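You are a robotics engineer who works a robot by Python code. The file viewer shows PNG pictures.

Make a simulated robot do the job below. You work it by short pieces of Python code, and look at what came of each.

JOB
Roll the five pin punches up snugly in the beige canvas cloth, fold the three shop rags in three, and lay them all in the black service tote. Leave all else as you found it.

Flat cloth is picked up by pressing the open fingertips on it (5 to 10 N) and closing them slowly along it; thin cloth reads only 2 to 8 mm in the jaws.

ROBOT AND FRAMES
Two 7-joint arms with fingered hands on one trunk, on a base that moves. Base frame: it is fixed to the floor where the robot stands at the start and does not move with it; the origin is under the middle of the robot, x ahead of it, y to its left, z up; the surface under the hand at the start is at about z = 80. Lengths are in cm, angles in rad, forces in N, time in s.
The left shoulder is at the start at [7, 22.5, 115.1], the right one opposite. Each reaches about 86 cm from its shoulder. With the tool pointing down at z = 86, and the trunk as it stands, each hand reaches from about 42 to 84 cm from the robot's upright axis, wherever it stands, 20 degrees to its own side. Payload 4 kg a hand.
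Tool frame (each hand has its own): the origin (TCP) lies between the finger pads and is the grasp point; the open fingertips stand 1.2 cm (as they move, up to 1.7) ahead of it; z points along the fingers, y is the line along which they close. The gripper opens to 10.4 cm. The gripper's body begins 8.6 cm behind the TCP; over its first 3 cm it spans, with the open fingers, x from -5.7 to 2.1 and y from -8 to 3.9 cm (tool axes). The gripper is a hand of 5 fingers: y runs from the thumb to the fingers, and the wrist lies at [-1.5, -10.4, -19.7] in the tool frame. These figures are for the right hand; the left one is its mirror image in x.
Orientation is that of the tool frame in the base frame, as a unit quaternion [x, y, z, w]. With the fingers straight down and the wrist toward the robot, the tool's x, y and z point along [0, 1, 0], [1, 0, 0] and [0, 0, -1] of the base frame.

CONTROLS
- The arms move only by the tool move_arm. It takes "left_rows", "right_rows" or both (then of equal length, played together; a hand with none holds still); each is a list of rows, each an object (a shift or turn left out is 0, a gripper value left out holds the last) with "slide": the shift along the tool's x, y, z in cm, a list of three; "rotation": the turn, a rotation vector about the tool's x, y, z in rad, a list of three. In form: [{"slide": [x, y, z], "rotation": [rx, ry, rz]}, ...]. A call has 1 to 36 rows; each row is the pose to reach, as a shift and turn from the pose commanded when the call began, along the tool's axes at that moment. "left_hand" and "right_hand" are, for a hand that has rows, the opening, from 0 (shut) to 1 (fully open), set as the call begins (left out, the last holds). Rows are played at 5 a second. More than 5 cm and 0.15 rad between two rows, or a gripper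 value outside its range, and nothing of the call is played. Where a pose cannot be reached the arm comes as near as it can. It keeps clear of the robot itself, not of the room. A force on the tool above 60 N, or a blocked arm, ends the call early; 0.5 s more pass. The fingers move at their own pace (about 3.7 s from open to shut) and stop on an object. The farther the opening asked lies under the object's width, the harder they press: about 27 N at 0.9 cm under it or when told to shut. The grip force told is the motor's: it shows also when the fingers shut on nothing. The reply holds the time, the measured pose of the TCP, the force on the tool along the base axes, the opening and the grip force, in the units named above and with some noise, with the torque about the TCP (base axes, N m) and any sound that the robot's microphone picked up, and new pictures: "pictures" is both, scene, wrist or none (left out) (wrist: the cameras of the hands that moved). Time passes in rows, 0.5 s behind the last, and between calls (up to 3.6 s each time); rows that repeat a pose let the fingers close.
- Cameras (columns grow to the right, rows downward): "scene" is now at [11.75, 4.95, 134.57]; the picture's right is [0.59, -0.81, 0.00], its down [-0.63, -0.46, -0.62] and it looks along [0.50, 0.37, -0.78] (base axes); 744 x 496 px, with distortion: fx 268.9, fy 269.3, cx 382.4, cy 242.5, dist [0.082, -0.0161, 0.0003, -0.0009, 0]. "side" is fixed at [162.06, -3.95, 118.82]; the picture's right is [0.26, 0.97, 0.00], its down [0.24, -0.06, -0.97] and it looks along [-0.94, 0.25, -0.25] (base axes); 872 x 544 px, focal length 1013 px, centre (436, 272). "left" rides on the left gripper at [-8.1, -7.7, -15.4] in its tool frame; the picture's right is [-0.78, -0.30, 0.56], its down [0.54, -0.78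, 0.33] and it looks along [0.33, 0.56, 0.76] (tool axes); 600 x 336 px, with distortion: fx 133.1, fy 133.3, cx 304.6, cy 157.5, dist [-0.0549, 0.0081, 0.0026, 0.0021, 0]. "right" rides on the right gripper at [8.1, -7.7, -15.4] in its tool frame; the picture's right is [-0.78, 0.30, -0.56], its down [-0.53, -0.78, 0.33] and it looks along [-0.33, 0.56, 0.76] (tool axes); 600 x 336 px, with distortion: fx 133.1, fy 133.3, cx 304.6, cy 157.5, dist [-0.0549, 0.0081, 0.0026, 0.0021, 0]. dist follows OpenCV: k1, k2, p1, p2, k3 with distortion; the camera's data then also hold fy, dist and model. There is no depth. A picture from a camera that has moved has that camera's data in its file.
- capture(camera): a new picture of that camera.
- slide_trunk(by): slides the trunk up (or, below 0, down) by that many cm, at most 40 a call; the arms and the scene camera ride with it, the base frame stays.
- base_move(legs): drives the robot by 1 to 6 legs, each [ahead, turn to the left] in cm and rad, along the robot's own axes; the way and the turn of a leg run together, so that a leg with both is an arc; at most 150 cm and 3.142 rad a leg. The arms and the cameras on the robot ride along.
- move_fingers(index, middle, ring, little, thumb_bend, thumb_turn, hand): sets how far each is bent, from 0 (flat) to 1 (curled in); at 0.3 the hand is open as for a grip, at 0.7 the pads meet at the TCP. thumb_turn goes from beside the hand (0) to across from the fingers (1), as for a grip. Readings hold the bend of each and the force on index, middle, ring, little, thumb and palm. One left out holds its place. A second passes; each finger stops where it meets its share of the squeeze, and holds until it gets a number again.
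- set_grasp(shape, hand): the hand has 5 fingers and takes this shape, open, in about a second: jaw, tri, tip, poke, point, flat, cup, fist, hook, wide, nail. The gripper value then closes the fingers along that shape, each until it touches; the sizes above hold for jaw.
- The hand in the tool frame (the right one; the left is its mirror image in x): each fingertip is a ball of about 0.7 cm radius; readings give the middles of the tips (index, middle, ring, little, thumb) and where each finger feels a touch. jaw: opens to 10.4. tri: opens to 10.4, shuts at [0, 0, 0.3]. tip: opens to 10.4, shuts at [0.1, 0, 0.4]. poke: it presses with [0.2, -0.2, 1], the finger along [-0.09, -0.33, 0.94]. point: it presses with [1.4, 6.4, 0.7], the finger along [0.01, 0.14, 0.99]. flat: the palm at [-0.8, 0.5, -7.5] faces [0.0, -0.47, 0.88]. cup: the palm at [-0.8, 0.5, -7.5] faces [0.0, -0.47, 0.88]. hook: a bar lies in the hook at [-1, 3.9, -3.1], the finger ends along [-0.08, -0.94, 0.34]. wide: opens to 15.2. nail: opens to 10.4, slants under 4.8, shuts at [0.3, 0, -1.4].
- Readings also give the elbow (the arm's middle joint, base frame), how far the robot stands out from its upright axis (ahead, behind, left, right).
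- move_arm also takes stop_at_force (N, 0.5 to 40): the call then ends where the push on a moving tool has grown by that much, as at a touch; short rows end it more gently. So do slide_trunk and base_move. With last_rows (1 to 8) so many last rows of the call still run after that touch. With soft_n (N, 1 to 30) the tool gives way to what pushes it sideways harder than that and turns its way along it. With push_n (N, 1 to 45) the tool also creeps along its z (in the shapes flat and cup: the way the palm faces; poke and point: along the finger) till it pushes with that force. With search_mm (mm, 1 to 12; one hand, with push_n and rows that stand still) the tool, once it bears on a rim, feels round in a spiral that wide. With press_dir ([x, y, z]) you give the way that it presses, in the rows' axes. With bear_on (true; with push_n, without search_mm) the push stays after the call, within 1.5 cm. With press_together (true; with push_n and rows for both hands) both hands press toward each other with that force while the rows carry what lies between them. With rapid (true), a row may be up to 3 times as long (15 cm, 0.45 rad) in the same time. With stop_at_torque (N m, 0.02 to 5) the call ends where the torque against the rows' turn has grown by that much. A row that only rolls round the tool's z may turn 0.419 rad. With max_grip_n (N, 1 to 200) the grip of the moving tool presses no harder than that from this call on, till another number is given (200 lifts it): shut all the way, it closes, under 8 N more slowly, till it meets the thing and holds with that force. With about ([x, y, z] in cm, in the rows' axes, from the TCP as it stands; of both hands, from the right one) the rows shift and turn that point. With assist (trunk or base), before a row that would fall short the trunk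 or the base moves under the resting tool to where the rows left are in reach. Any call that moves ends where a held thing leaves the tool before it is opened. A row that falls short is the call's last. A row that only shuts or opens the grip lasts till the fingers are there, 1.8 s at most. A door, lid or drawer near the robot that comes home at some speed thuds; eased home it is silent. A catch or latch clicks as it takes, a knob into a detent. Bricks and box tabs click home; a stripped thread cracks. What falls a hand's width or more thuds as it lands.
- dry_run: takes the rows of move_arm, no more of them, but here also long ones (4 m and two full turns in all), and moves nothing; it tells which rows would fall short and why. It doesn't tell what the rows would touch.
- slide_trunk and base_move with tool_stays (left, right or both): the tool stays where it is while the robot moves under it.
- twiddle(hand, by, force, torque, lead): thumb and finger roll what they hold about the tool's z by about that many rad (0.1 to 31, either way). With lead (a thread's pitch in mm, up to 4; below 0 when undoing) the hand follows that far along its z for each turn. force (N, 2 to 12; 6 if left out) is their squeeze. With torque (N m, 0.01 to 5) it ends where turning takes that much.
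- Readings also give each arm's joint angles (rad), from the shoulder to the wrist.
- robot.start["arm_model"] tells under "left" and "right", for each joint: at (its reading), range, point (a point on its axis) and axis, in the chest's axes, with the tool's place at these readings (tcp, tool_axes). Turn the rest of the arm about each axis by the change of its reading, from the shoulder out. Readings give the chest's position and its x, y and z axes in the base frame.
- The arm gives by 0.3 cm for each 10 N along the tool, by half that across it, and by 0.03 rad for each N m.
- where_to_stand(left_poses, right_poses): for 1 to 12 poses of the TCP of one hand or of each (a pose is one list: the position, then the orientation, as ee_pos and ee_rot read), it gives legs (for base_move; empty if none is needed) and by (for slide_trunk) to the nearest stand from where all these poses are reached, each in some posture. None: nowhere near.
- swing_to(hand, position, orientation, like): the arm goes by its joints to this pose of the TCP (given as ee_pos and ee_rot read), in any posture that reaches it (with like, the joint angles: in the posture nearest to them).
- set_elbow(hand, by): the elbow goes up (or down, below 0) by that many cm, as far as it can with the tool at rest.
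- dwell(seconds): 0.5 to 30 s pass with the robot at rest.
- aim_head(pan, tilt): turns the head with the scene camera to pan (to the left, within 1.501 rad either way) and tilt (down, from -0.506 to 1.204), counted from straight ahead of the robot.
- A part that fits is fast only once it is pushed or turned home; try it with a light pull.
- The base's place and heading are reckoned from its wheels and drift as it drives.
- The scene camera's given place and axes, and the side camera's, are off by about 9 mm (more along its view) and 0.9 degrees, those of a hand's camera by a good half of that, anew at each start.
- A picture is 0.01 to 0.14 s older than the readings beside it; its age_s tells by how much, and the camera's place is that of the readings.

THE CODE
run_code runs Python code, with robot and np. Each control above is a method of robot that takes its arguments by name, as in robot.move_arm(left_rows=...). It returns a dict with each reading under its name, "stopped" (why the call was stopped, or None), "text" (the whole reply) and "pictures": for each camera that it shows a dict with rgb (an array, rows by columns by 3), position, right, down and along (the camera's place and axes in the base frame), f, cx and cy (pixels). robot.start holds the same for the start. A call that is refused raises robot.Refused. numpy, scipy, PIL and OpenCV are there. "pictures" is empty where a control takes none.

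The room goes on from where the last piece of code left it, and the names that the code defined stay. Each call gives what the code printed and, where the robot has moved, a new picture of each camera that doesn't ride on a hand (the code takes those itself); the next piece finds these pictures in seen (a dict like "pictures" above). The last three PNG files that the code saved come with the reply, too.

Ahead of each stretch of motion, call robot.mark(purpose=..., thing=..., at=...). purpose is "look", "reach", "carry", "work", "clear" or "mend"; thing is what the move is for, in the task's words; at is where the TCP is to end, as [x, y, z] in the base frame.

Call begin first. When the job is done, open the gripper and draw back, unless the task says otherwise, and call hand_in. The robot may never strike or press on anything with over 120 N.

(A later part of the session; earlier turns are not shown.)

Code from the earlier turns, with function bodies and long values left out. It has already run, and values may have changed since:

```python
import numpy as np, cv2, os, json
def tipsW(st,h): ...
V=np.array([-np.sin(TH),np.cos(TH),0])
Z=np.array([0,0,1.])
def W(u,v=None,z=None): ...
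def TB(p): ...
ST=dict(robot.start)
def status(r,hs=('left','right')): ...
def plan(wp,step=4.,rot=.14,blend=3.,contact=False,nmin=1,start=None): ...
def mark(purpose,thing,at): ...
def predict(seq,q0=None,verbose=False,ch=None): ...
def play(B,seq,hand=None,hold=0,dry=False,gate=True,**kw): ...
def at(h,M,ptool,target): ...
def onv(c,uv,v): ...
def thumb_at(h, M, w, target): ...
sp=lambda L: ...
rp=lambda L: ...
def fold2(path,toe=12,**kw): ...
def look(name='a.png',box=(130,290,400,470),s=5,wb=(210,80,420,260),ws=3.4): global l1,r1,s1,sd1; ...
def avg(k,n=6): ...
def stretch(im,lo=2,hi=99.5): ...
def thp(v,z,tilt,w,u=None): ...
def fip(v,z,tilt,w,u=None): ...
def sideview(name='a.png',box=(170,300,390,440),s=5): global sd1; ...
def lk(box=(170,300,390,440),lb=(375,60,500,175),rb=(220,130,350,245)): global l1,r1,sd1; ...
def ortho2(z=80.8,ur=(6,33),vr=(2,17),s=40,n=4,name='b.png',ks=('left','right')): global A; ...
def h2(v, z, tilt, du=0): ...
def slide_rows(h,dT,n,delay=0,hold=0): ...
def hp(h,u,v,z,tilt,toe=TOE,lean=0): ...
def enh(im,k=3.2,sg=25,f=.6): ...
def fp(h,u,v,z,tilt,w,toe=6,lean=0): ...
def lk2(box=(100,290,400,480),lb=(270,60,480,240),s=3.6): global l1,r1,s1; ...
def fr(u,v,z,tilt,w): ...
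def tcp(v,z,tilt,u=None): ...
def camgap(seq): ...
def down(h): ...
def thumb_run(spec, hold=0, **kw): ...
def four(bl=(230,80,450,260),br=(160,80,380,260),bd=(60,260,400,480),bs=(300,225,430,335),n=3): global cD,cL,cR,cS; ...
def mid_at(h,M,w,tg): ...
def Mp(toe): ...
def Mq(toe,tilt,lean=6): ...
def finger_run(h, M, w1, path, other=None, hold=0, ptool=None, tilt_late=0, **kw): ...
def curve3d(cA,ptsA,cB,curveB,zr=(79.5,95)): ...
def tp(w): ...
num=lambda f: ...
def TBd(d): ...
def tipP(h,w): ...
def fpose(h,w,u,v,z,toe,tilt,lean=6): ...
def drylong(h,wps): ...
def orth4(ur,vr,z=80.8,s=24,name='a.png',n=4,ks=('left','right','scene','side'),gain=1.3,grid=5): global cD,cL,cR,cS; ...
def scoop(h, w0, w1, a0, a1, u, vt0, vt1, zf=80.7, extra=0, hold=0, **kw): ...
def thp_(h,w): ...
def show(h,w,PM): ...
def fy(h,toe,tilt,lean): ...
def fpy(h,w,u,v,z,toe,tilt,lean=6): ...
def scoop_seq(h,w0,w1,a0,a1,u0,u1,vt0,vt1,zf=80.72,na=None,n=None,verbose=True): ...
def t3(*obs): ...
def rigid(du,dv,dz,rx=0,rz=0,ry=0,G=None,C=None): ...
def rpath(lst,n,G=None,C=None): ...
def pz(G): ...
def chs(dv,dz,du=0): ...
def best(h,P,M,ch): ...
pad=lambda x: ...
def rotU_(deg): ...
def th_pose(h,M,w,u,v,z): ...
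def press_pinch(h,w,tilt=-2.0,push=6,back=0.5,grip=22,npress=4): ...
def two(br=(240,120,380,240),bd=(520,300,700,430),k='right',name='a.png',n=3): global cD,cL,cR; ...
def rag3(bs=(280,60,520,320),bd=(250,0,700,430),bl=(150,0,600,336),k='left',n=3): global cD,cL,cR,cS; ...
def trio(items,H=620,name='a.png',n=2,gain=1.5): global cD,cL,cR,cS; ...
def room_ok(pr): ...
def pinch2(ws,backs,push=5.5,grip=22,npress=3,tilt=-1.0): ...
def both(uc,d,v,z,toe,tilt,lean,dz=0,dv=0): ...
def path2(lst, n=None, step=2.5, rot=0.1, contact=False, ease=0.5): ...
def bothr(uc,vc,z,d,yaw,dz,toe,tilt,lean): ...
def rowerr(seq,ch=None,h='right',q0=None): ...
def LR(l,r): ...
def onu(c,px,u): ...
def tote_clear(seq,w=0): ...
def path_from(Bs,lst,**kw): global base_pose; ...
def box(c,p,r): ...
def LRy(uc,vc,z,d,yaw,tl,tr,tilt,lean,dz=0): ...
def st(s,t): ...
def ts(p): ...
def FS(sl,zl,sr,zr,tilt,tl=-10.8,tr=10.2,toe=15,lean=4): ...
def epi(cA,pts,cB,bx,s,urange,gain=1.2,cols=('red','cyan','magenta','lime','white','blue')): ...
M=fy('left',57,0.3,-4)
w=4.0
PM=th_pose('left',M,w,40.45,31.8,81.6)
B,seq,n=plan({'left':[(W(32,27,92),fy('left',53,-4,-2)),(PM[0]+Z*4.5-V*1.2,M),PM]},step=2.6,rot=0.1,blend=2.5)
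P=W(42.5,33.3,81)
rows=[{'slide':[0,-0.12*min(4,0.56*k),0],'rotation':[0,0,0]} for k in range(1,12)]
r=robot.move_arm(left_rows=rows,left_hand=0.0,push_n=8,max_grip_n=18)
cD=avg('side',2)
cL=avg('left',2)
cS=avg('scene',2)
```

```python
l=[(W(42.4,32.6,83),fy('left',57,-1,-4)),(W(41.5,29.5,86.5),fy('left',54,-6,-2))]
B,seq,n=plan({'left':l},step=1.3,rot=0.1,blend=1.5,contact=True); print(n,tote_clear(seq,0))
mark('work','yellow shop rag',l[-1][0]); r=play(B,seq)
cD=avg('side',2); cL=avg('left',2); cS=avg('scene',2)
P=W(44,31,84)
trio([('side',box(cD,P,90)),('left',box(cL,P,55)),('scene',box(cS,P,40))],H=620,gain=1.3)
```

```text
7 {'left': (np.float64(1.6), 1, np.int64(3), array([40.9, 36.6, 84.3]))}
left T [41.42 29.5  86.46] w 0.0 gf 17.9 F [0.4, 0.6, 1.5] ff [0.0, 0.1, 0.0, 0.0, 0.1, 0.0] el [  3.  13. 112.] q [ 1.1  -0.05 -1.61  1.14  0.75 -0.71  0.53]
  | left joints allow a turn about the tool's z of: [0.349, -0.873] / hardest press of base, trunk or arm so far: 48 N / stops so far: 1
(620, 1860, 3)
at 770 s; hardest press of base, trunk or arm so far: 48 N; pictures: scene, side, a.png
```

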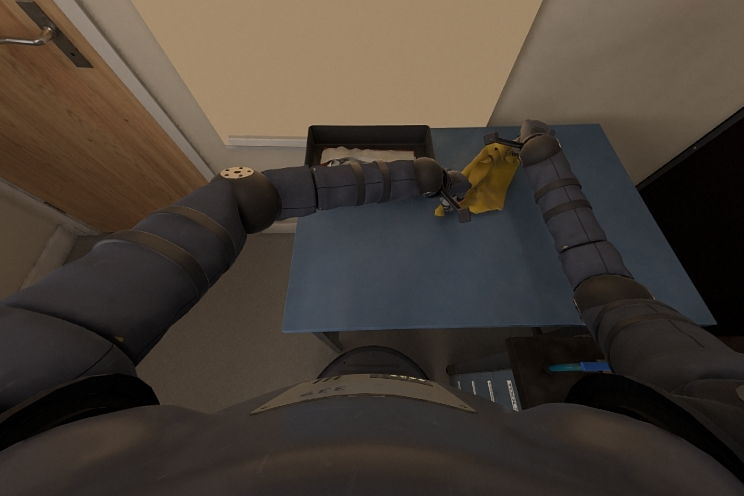

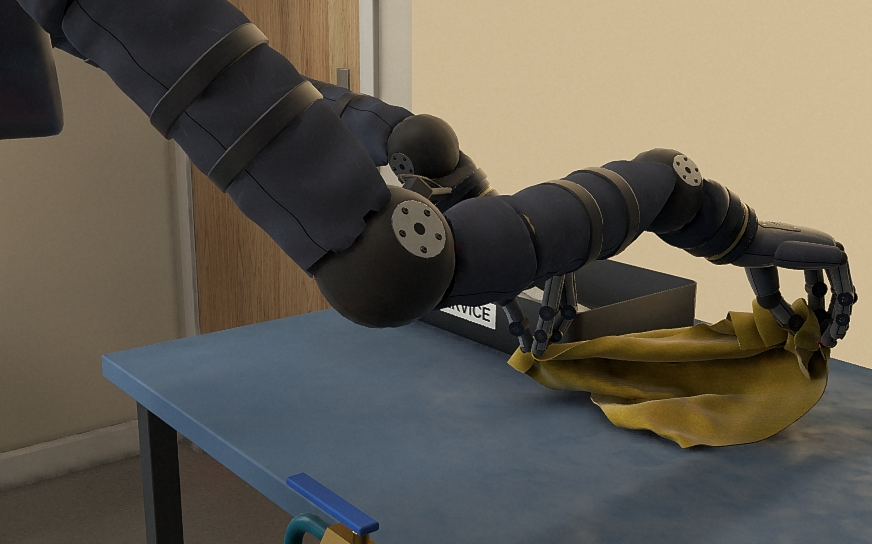

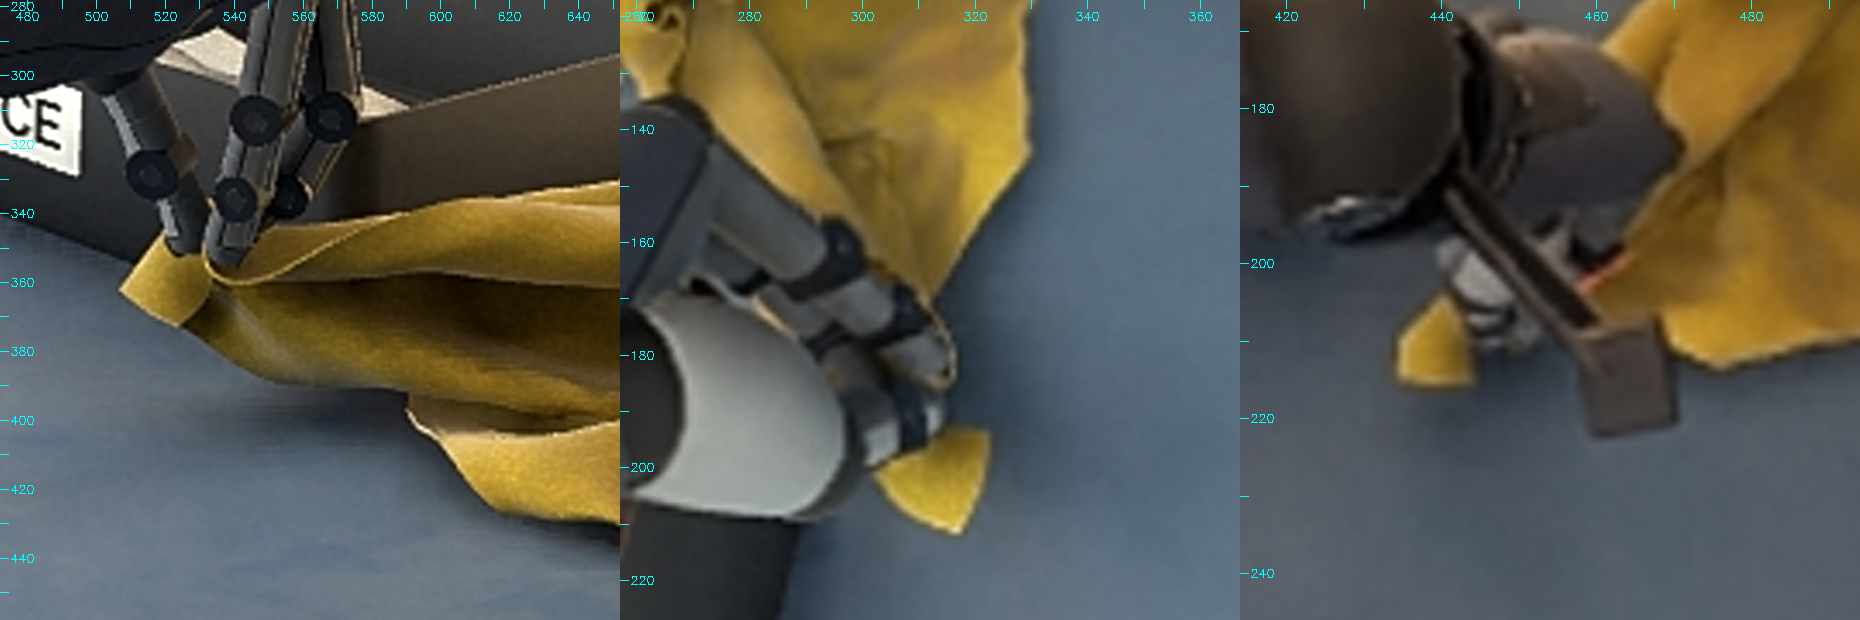

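```python
trio([('side',(490,300,850,470))],H=880,name='a.png',n=4,gain=1.6)
trio([('left',(240,80,360,230)),('scene',(425,135,530,230))],H=900,name='b.png',n=6,gain=1.35)
```

```text
(880, 1863, 3)
(899, 1714, 3)
at 770 s; hardest press of base, trunk or arm so far: 48 N; pictures: a.png, b.png
```

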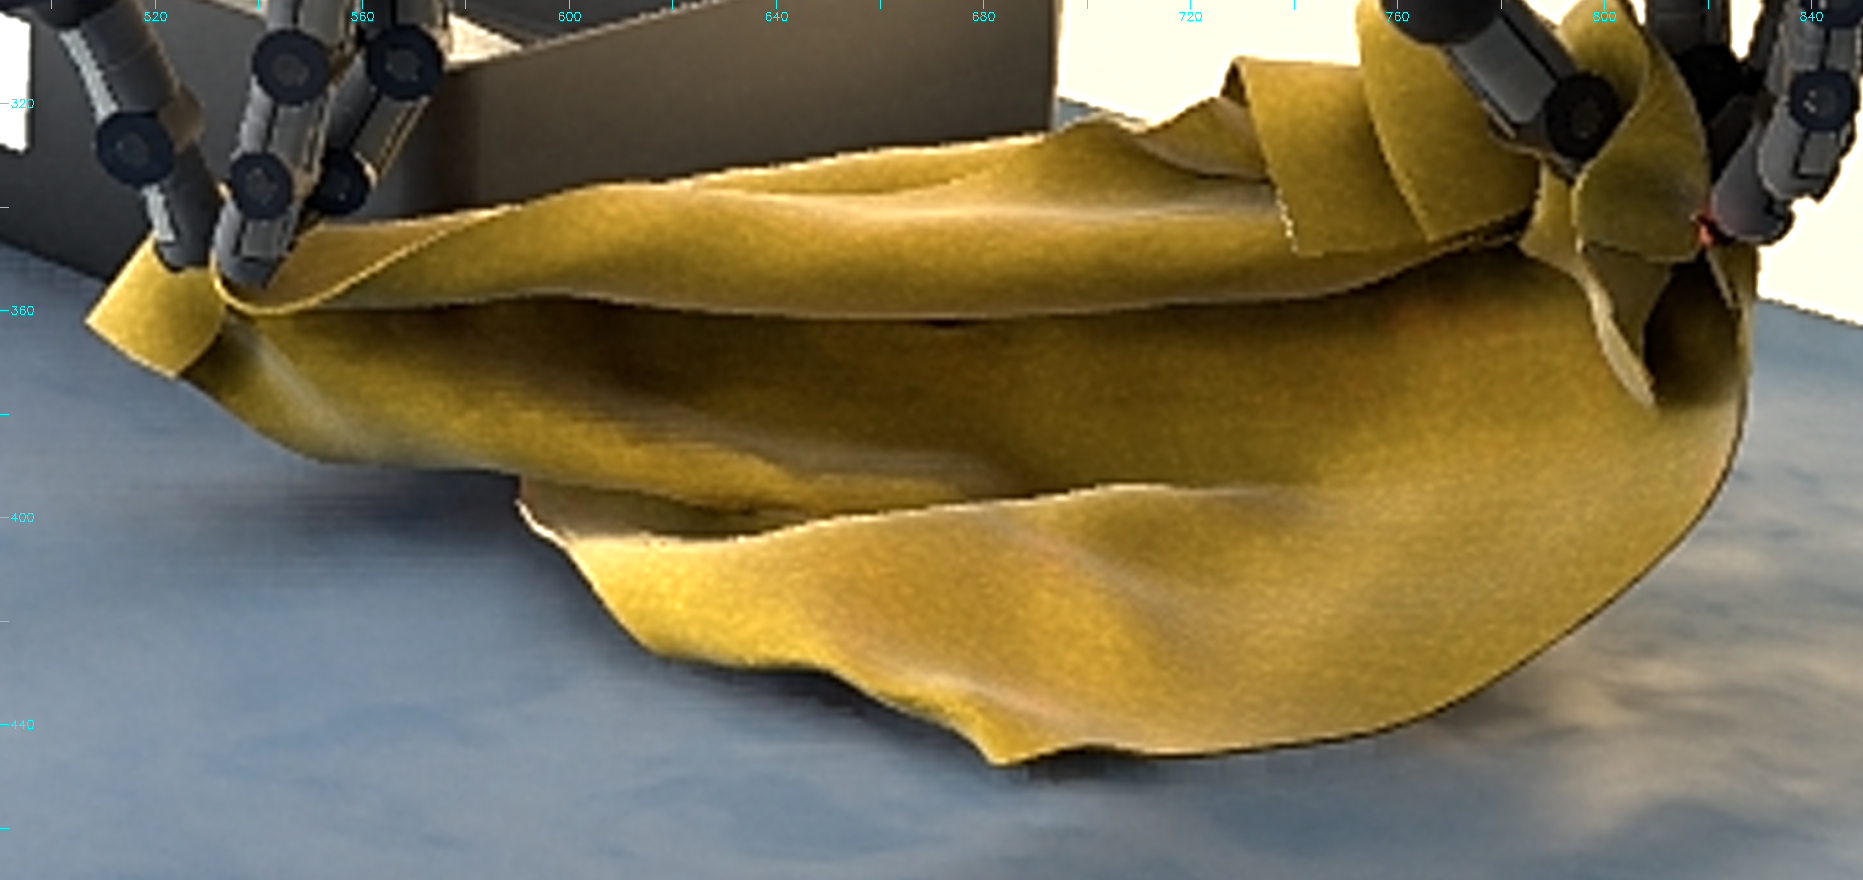

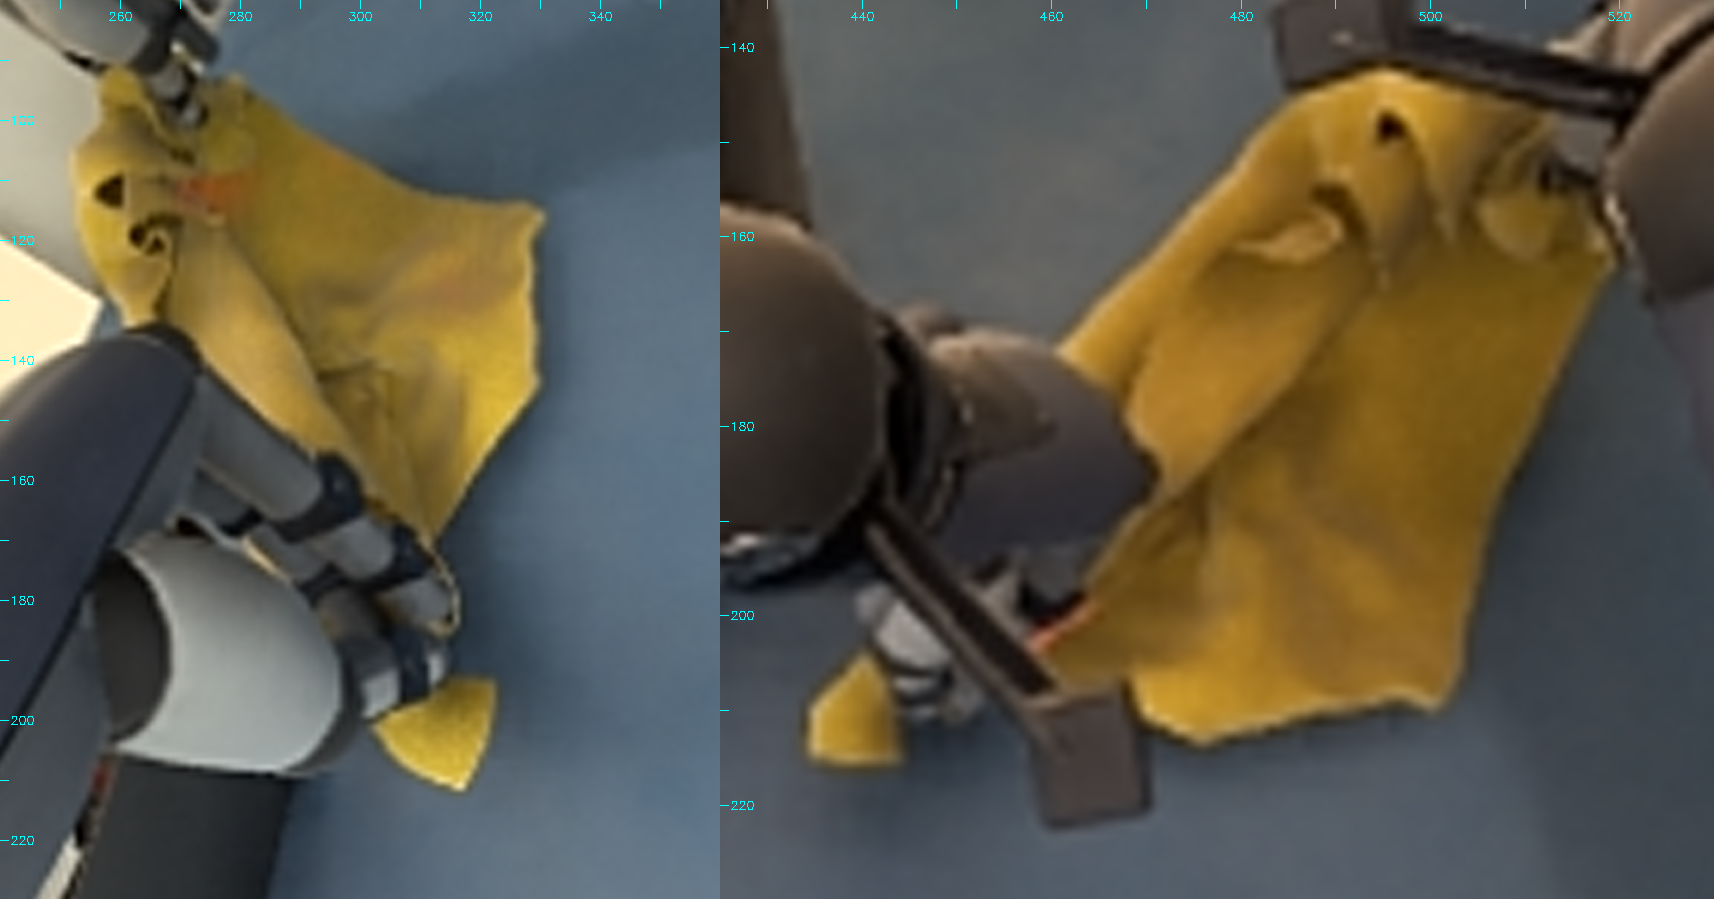

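```python
l=[LR((40.5,27,93,52,-10,0),(60.5,42.3,96,-23,-25,0)),LR((39.5,20,102,48,-18,4),(59.5,35.3,104,-20,-30,0)),LR((38.5,13.5,105,45,-20,8),(58.3,29,106.5,-18,-32,0))]
B,seq,n=path2(l,step=2.4); print(n,camgap(seq).round(0),[round(float(np.linalg.norm(a[0]-b[0])),1) for a,b in zip(seq['left'],seq['right'])][::2]); pr=play(B,seq,dry=True)
print(np.round(pr['left']['Q'][::3],2))
# distance of the right hand camera from the left hand
print([round(float(np.linalg.norm(b[0]+b[1]@[8.1,-7.7,-15.4]-(a[0]+a[1]@[0,2,-8]))),1) for a,b in zip(seq['left'],seq['right'])][::2])
```

```text
14 [22. 22. 22. 22. 21. 21. 21. 21. 22. 22. 21. 21. 21. 21.] [26.1, 25.7, 25.3, 25.2, 25.3, 25.2, 25.2]
 pred left n 14 err 0.0 margin 0.37 q [ 1.07  0.18 -1.43  2.13  0.34 -1.27  1.13] elbow end [ -5.  13. 111.] min [ -5.  13. 111.] max [  2.  13. 113.]
 pred right n 14 err 0.0 margin 0.27 q [ 0.08  0.84 -0.07  2.24  0.09 -1.18  0.85] elbow end [ 68. -15. 105.] min [ 59. -15. 103.] max [ 68.  -2. 105.]
 dry: None | every row is in reach
[[ 1.1  -0.03 -1.6   1.19  0.73 -0.72  0.56]
 [ 1.12  0.05 -1.55  1.41  0.64 -0.82  0.69]
 [ 1.13  0.14 -1.48  1.68  0.54 -0.95  0.85]
 [ 1.11  0.18 -1.44  1.93  0.43 -1.1   1.01]
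 [ 1.08  0.18 -1.43  2.1   0.36 -1.24  1.11]]
[11.5, 10.9, 10.3, 10.0, 10.0, 10.0, 10.0]
at 770 s; hardest press of base, trunk or arm so far: 48 N; pictures: scene, side
```

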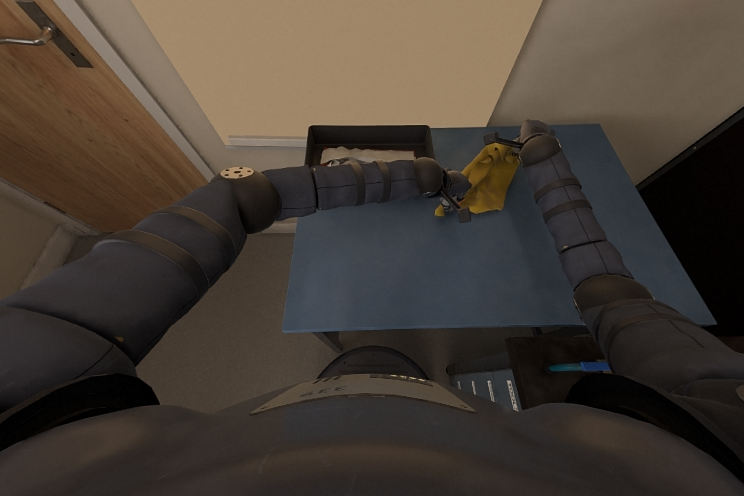

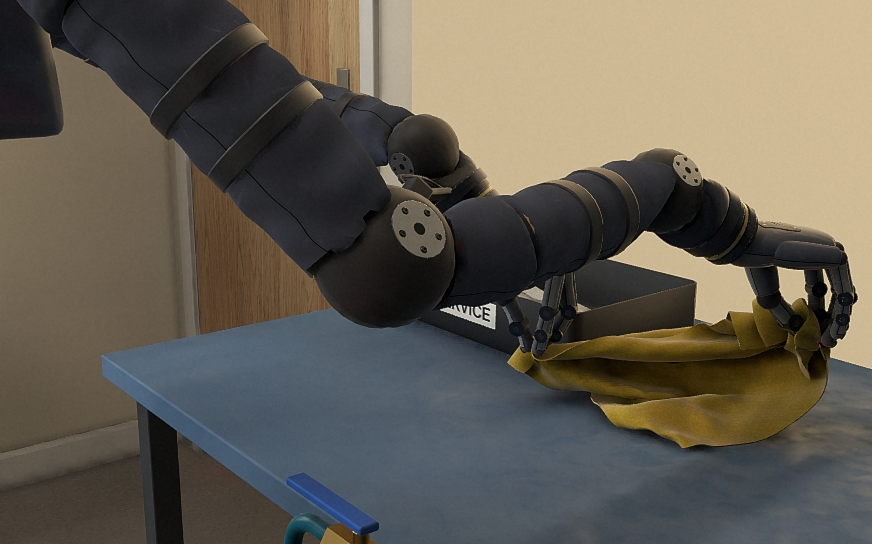

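```python
l=[LR((40.5,27,93,52,-10,0),(60.5,42.3,96,-18,-25,0)),LR((39.5,20,102,48,-18,4),(59.5,35.3,104,-10,-30,0)),LR((38.5,13.5,105,45,-20,8),(58.3,29,106.5,-6,-32,0))]
B,seq,n=path2(l,step=2.4)
mark('work','yellow shop rag',l[-1]['right'][0]); r=play(B,seq)
trio([('side',(380,130,720,480)),('scene',(420,130,590,290))],H=880,name='a.png',n=4,gain=1.5)
trio([('left',(200,80,420,300)),('right',(130,100,350,336))],H=880,name='b.png',n=4,gain=1.2)
```

```text
left T [ 38.58  13.42 104.88] w 0.0 gf 17.7 F [-0.3, -0.1, 1.5] ff [0.1, 0.1, 0.0, 0.1, 0.0, 0.0] el [ -5.  12. 111.] q [ 1.05  0.17 -1.43  2.13  0.32 -1.27  1.13]
right T [ 58.34  29.08 106.53] w 0.0 gf 17.8 F [-0.7, 1.7, 1.2] ff [0.0, 0.0, 0.0, 0.0, 0.1, 0.1] el [ 71. -17. 110.] q [-0.03  1.03  0.    2.2   0.33 -0.89  0.8 ]
  | left joints allow a turn about the tool's z of: [0.873, -0.873] / right joints allow a turn about the tool's z of: [1.92, -0.524] / hardest press of base, trunk or arm so far: 48 N / stops so far: 1
(880, 1789, 3)
(880, 1700, 3)
at 774 s; hardest press of base, trunk or arm so far: 48 N; pictures: scene, side, a.png, b.png
```

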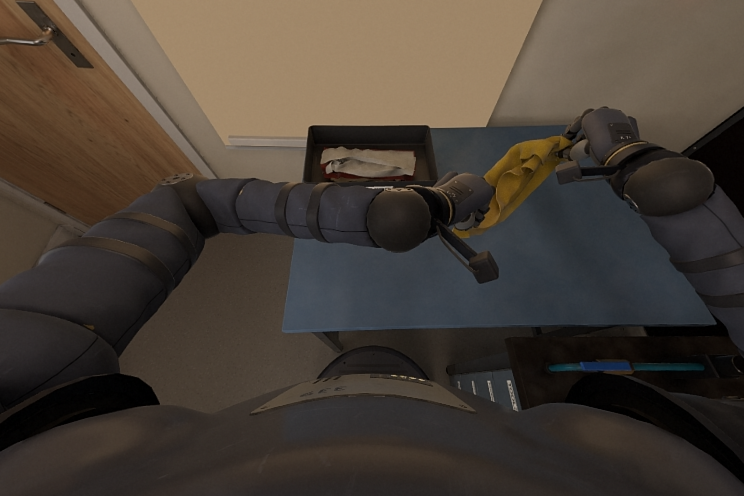

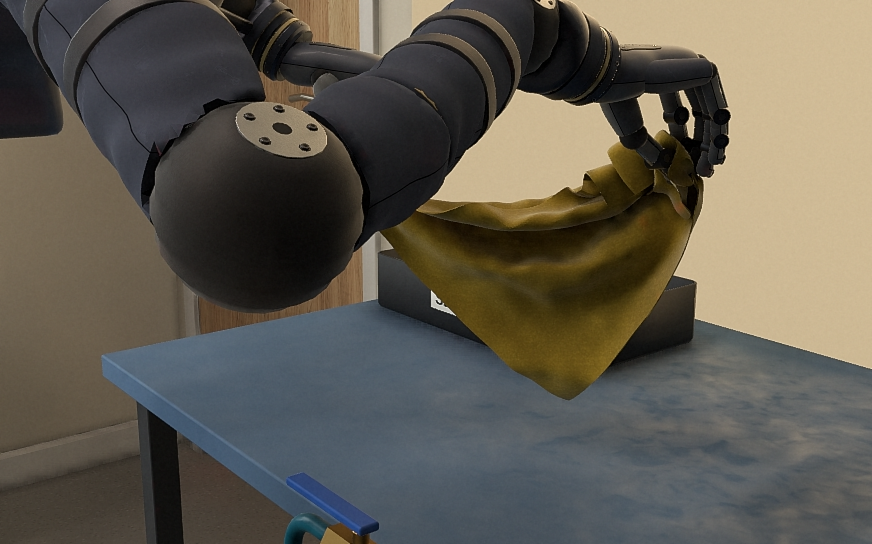

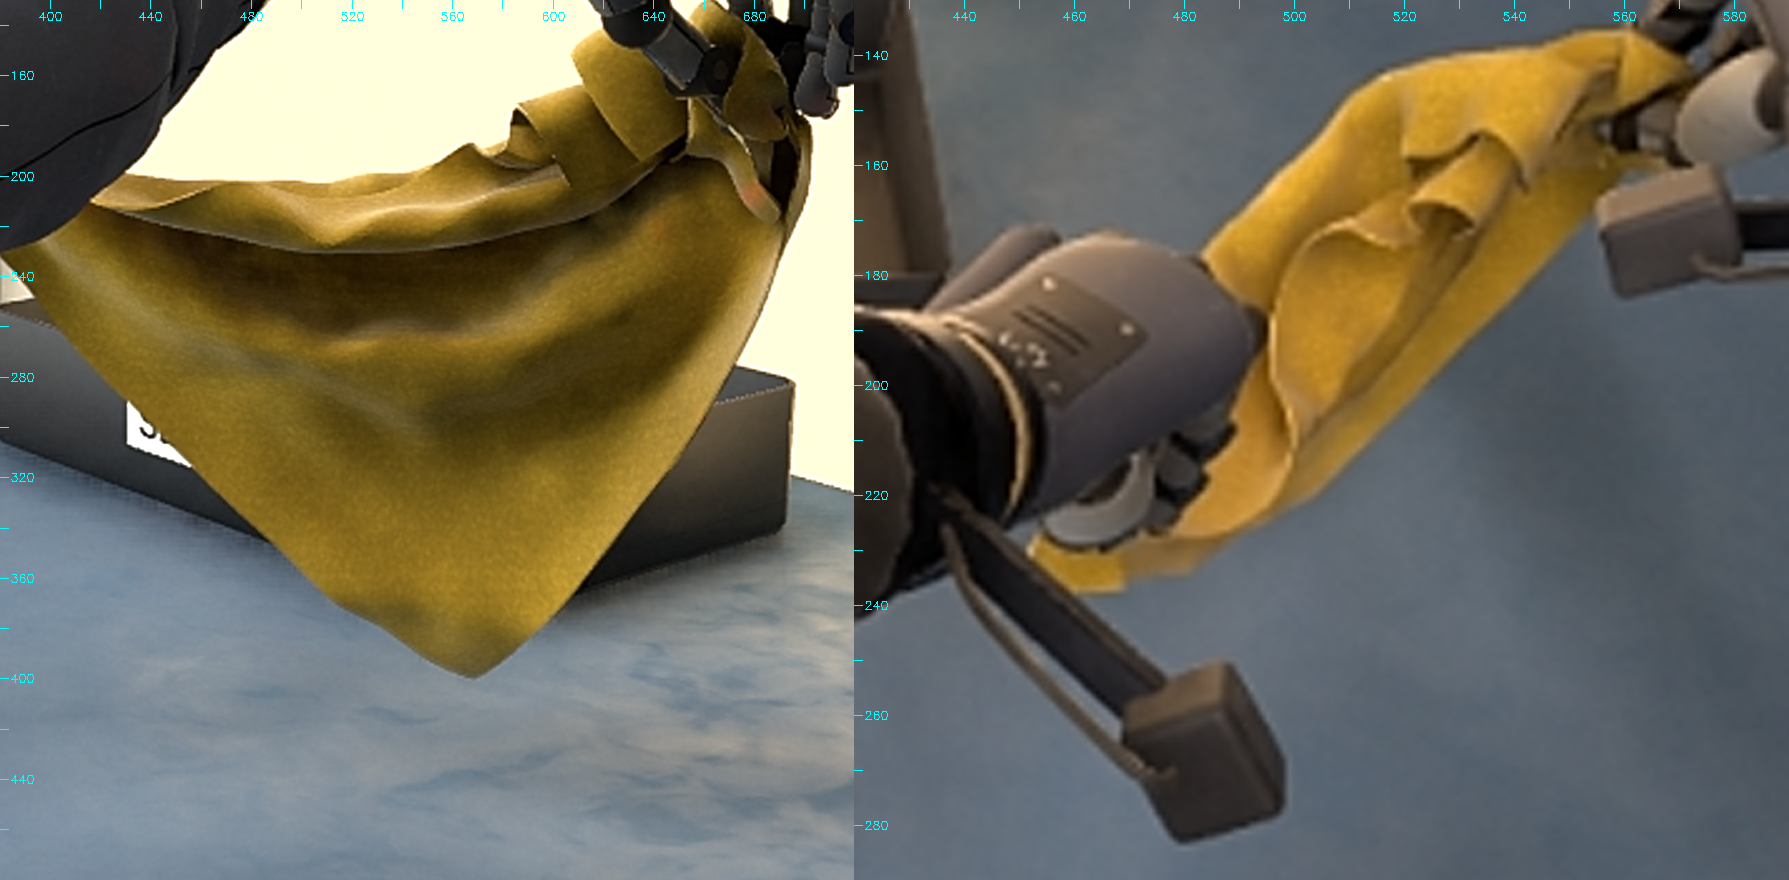

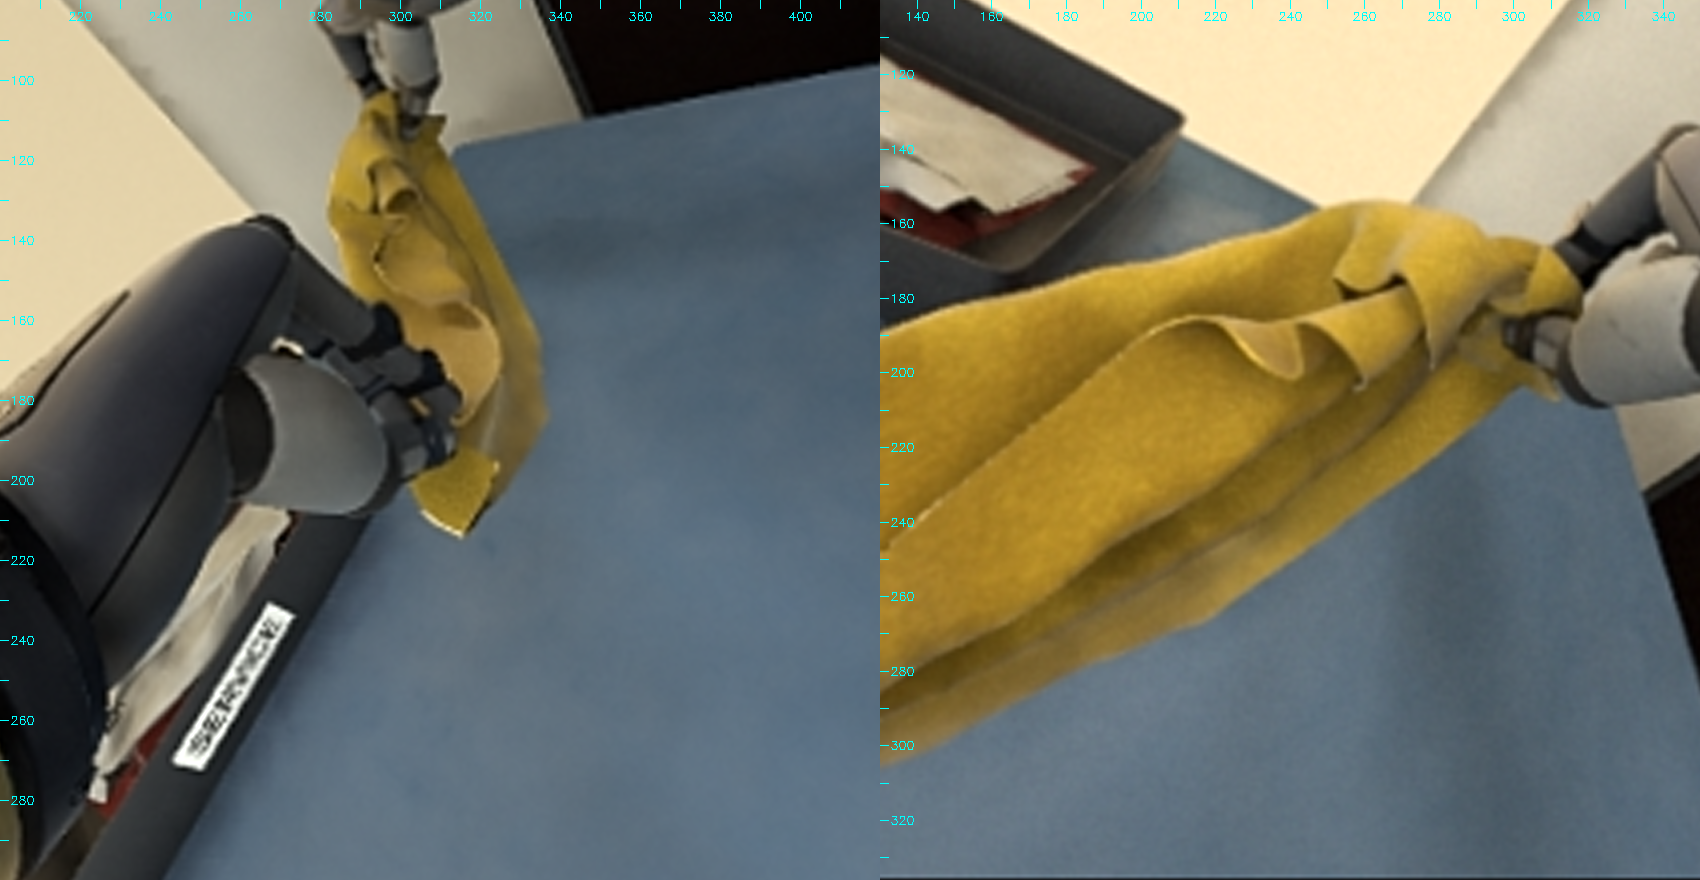

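```python
for u in (48,50,52,54): print(np.round(onu(cD,(568,400),u),1))
print(t3((cD,(568,400)),(cS,(481,234))),t3((cD,(568,400)),(cL,(336.5,184))))
l=[LR((42,9.5,103.5,46,-20,8),(61.5,25.5,105,-6,-32,0)),LR((40.5,11,101,47,-19,10),(60,27,102.3,-6,-31,0)),LR((37.3,14.3,99,48,-17,14),(56.7,30.4,100.3,-6,-30,0)),LR((33,18.5,93.5,50,-12,24),(52.3,34.7,95,-6,-27,0)),LR((29.5,22,87.5,52,-6,34),(48.8,38.2,89.5,-6,-24,0))]
B,seq,n=path2(l,step=1.8); print(n,camgap(seq).min(),tote_clear(seq,0)); pr=play(B,seq,dry=True)
print(np.round(pr['left']['Q'][::4],2)); show('left',0,seq['left'][-1]); show('right',0,seq['right'][-1])
print([round(float(np.linalg.norm(b[0]+b[1]@[8.1,-7.7,-15.4]-(a[0]+a[1]@[0,2,-8]))),1) for a,b in zip(seq['left'],seq['right'])][::2])
```

```text
[48.  27.7 82.7]
[50.  25.7 83.8]
[52.  23.6 85. ]
[54.  21.5 86.1]
[50.6 23.7 83.7] [50.3 24.3 83.6]
20 20.494481928726803 {'left': (np.float64(7.3), 19, np.int64(7), array([26.2, 29.5, 91.2])), 'right': (np.float64(8.4), 19, np.int64(0), array([48.3, 39.1, 89.4]))}
 pred left n 20 err 0.0 margin 0.38 q [ 1.09  0.44 -1.67  1.47  1.84 -0.42 -0.09] elbow end [-13.  11. 113.] min [-14.  11. 109.] max [ -1.  12. 116.]
 pred right n 20 err 0.0 margin 0.28 q [ 0.29  0.54 -0.43  1.69 -0.   -0.82  0.71] elbow end [ 59.  -8. 100.] min [ 59. -23. 100.] max [ 72.  -8. 112.]
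 dry: right arm near the valve 9.2 | every row is in reach
[[ 1.04  0.13 -1.44  2.13  0.3  -1.3   1.14]
 [ 1.    0.05 -1.5   2.1   0.24 -1.32  1.17]
 [ 1.    0.27 -1.48  2.05  0.38 -1.01  1.08]
 [ 1.05  0.43 -1.54  1.87  0.74 -0.62  0.87]
 [ 1.2   0.45 -1.78  1.63  1.45 -0.32  0.36]]
left TCP [29.5 22.  87.5] mid [29.7 23.1 86.6] idx [30.5 21.9 87.6] ring [28.8 24.4 86. ] th [29.  21.4 87.2] cam [ 20.9  17.7 103.9] wr [ 12.5  24.3 101.8]
right TCP [48.8 38.2 89.5] mid [50.  38.9 89.4] idx [48.3 39.1 89.4] ring [51.7 38.6 89.8] th [48.7 37.6 88.9] cam [ 39.4  25.8 100.4] wr [ 48.5  20.6 103.3]
[11.9, 11.8, 11.7, 11.8, 11.8, 12.0, 12.2, 12.4, 12.7, 13.0]
at 774 s; hardest press of base, trunk or arm so far: 48 N; pictures: scene, side
```

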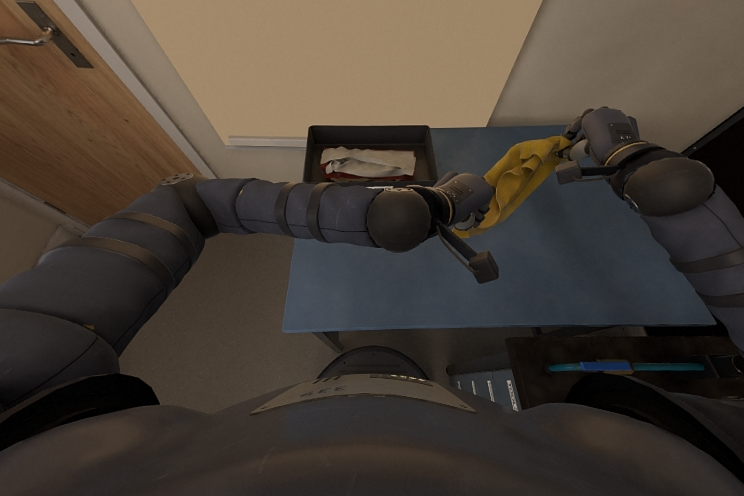

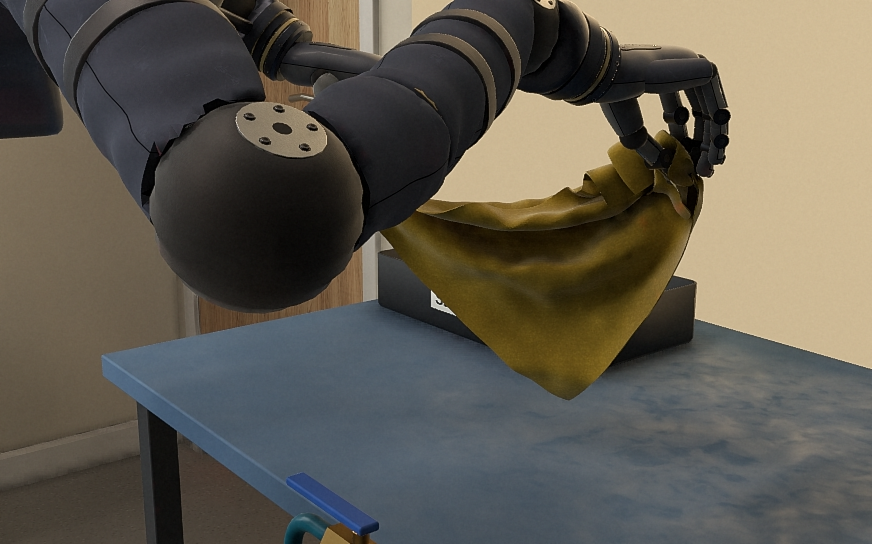

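```python
l=[LR((42,9.5,103.5,45,-19,8),(61.5,25.5,105,-2,-29,0)),LR((40.5,11,101.2,45,-17,9),(60,27,102.6,0,-26,0)),LR((37.3,14.3,99,45,-14,12),(56.7,30.4,100.3,2,-23,0)),LR((33,18.5,93.5,44,-8,19),(52.3,34.7,95,4,-18,0)),LR((29.5,22,87.5,43,-1,26),(48.8,38.2,89.5,5,-13,0))]
B,seq,n=path2(l,step=1.8); print(n,camgap(seq).min(),tote_clear(seq,0)); pr=play(B,seq,dry=True)
print(np.round(pr['left']['Q'][::4],2))
mark('work','yellow shop rag',l[-1]['right'][0]); r=play(B,seq)
orth4((20,66),(8,46),z=80.8,s=19,name='a.png',n=4,gain=1.3)
trio([('side',(330,260,720,480)),('left',(230,110,400,290))],H=660,name='b.png',n=4,gain=1.35)
```

```text
20 20.44499351825344 {'left': (np.float64(8.1), 19, np.int64(6), array([27.3, 28.4, 89.6])), 'right': (np.float64(8.2), 19, np.int64(0), array([48.1, 38.9, 89.3]))}
 pred left n 20 err 0.0 margin 0.38 q [ 1.02  0.44 -1.55  1.62  1.06 -0.6   0.66] elbow end [-13.  10. 111.] min [-13.  10. 109.] max [ -0.  12. 111.]
 pred right n 20 err 0.0 margin 0.30 q [ 0.48  0.69 -0.59  1.61  0.46 -0.86  0.47] elbow end [ 63.  -5. 105.] min [ 63. -22. 105.] max [ 73.  -5. 115.]
 dry: None | every row is in reach
[[ 1.04  0.13 -1.44  2.13  0.3  -1.31  1.14]
 [ 1.01  0.04 -1.49  2.09  0.25 -1.35  1.18]
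 [ 1.    0.23 -1.47  2.05  0.39 -1.13  1.1 ]
 [ 0.99  0.38 -1.47  1.92  0.61 -0.87  0.97]
 [ 1.01  0.43 -1.52  1.74  0.88 -0.68  0.79]]
left T [29.45 21.96 87.53] w 0.0 gf 18.1 F [-1.3, 0.1, 0.8] ff [0.0, 0.0, 0.1, 0.0, 0.1, 0.0] el [-13.  10. 111.] q [ 1.02  0.44 -1.55  1.62  1.06 -0.61  0.66]
right T [48.75 38.15 89.53] w 0.0 gf 18.1 F [1.0, -0.4, 1.2] ff [0.1, 0.1, 0.0, 0.0, 0.0, 0.0] el [ 63.  -5. 104.] q [ 0.46  0.67 -0.56  1.61  0.46 -0.87  0.44]
  | left joints allow a turn about the tool's z of: [0.175, -2.793] / right joints allow a turn about the tool's z of: [3.142, -2.793] / hardest press of base, trunk or arm so far: 48 N / stops so far: 1
(660, 1793, 3)
at 779 s; hardest press of base, trunk or arm so far: 48 N; pictures: scene, side, a.png, b.png
```

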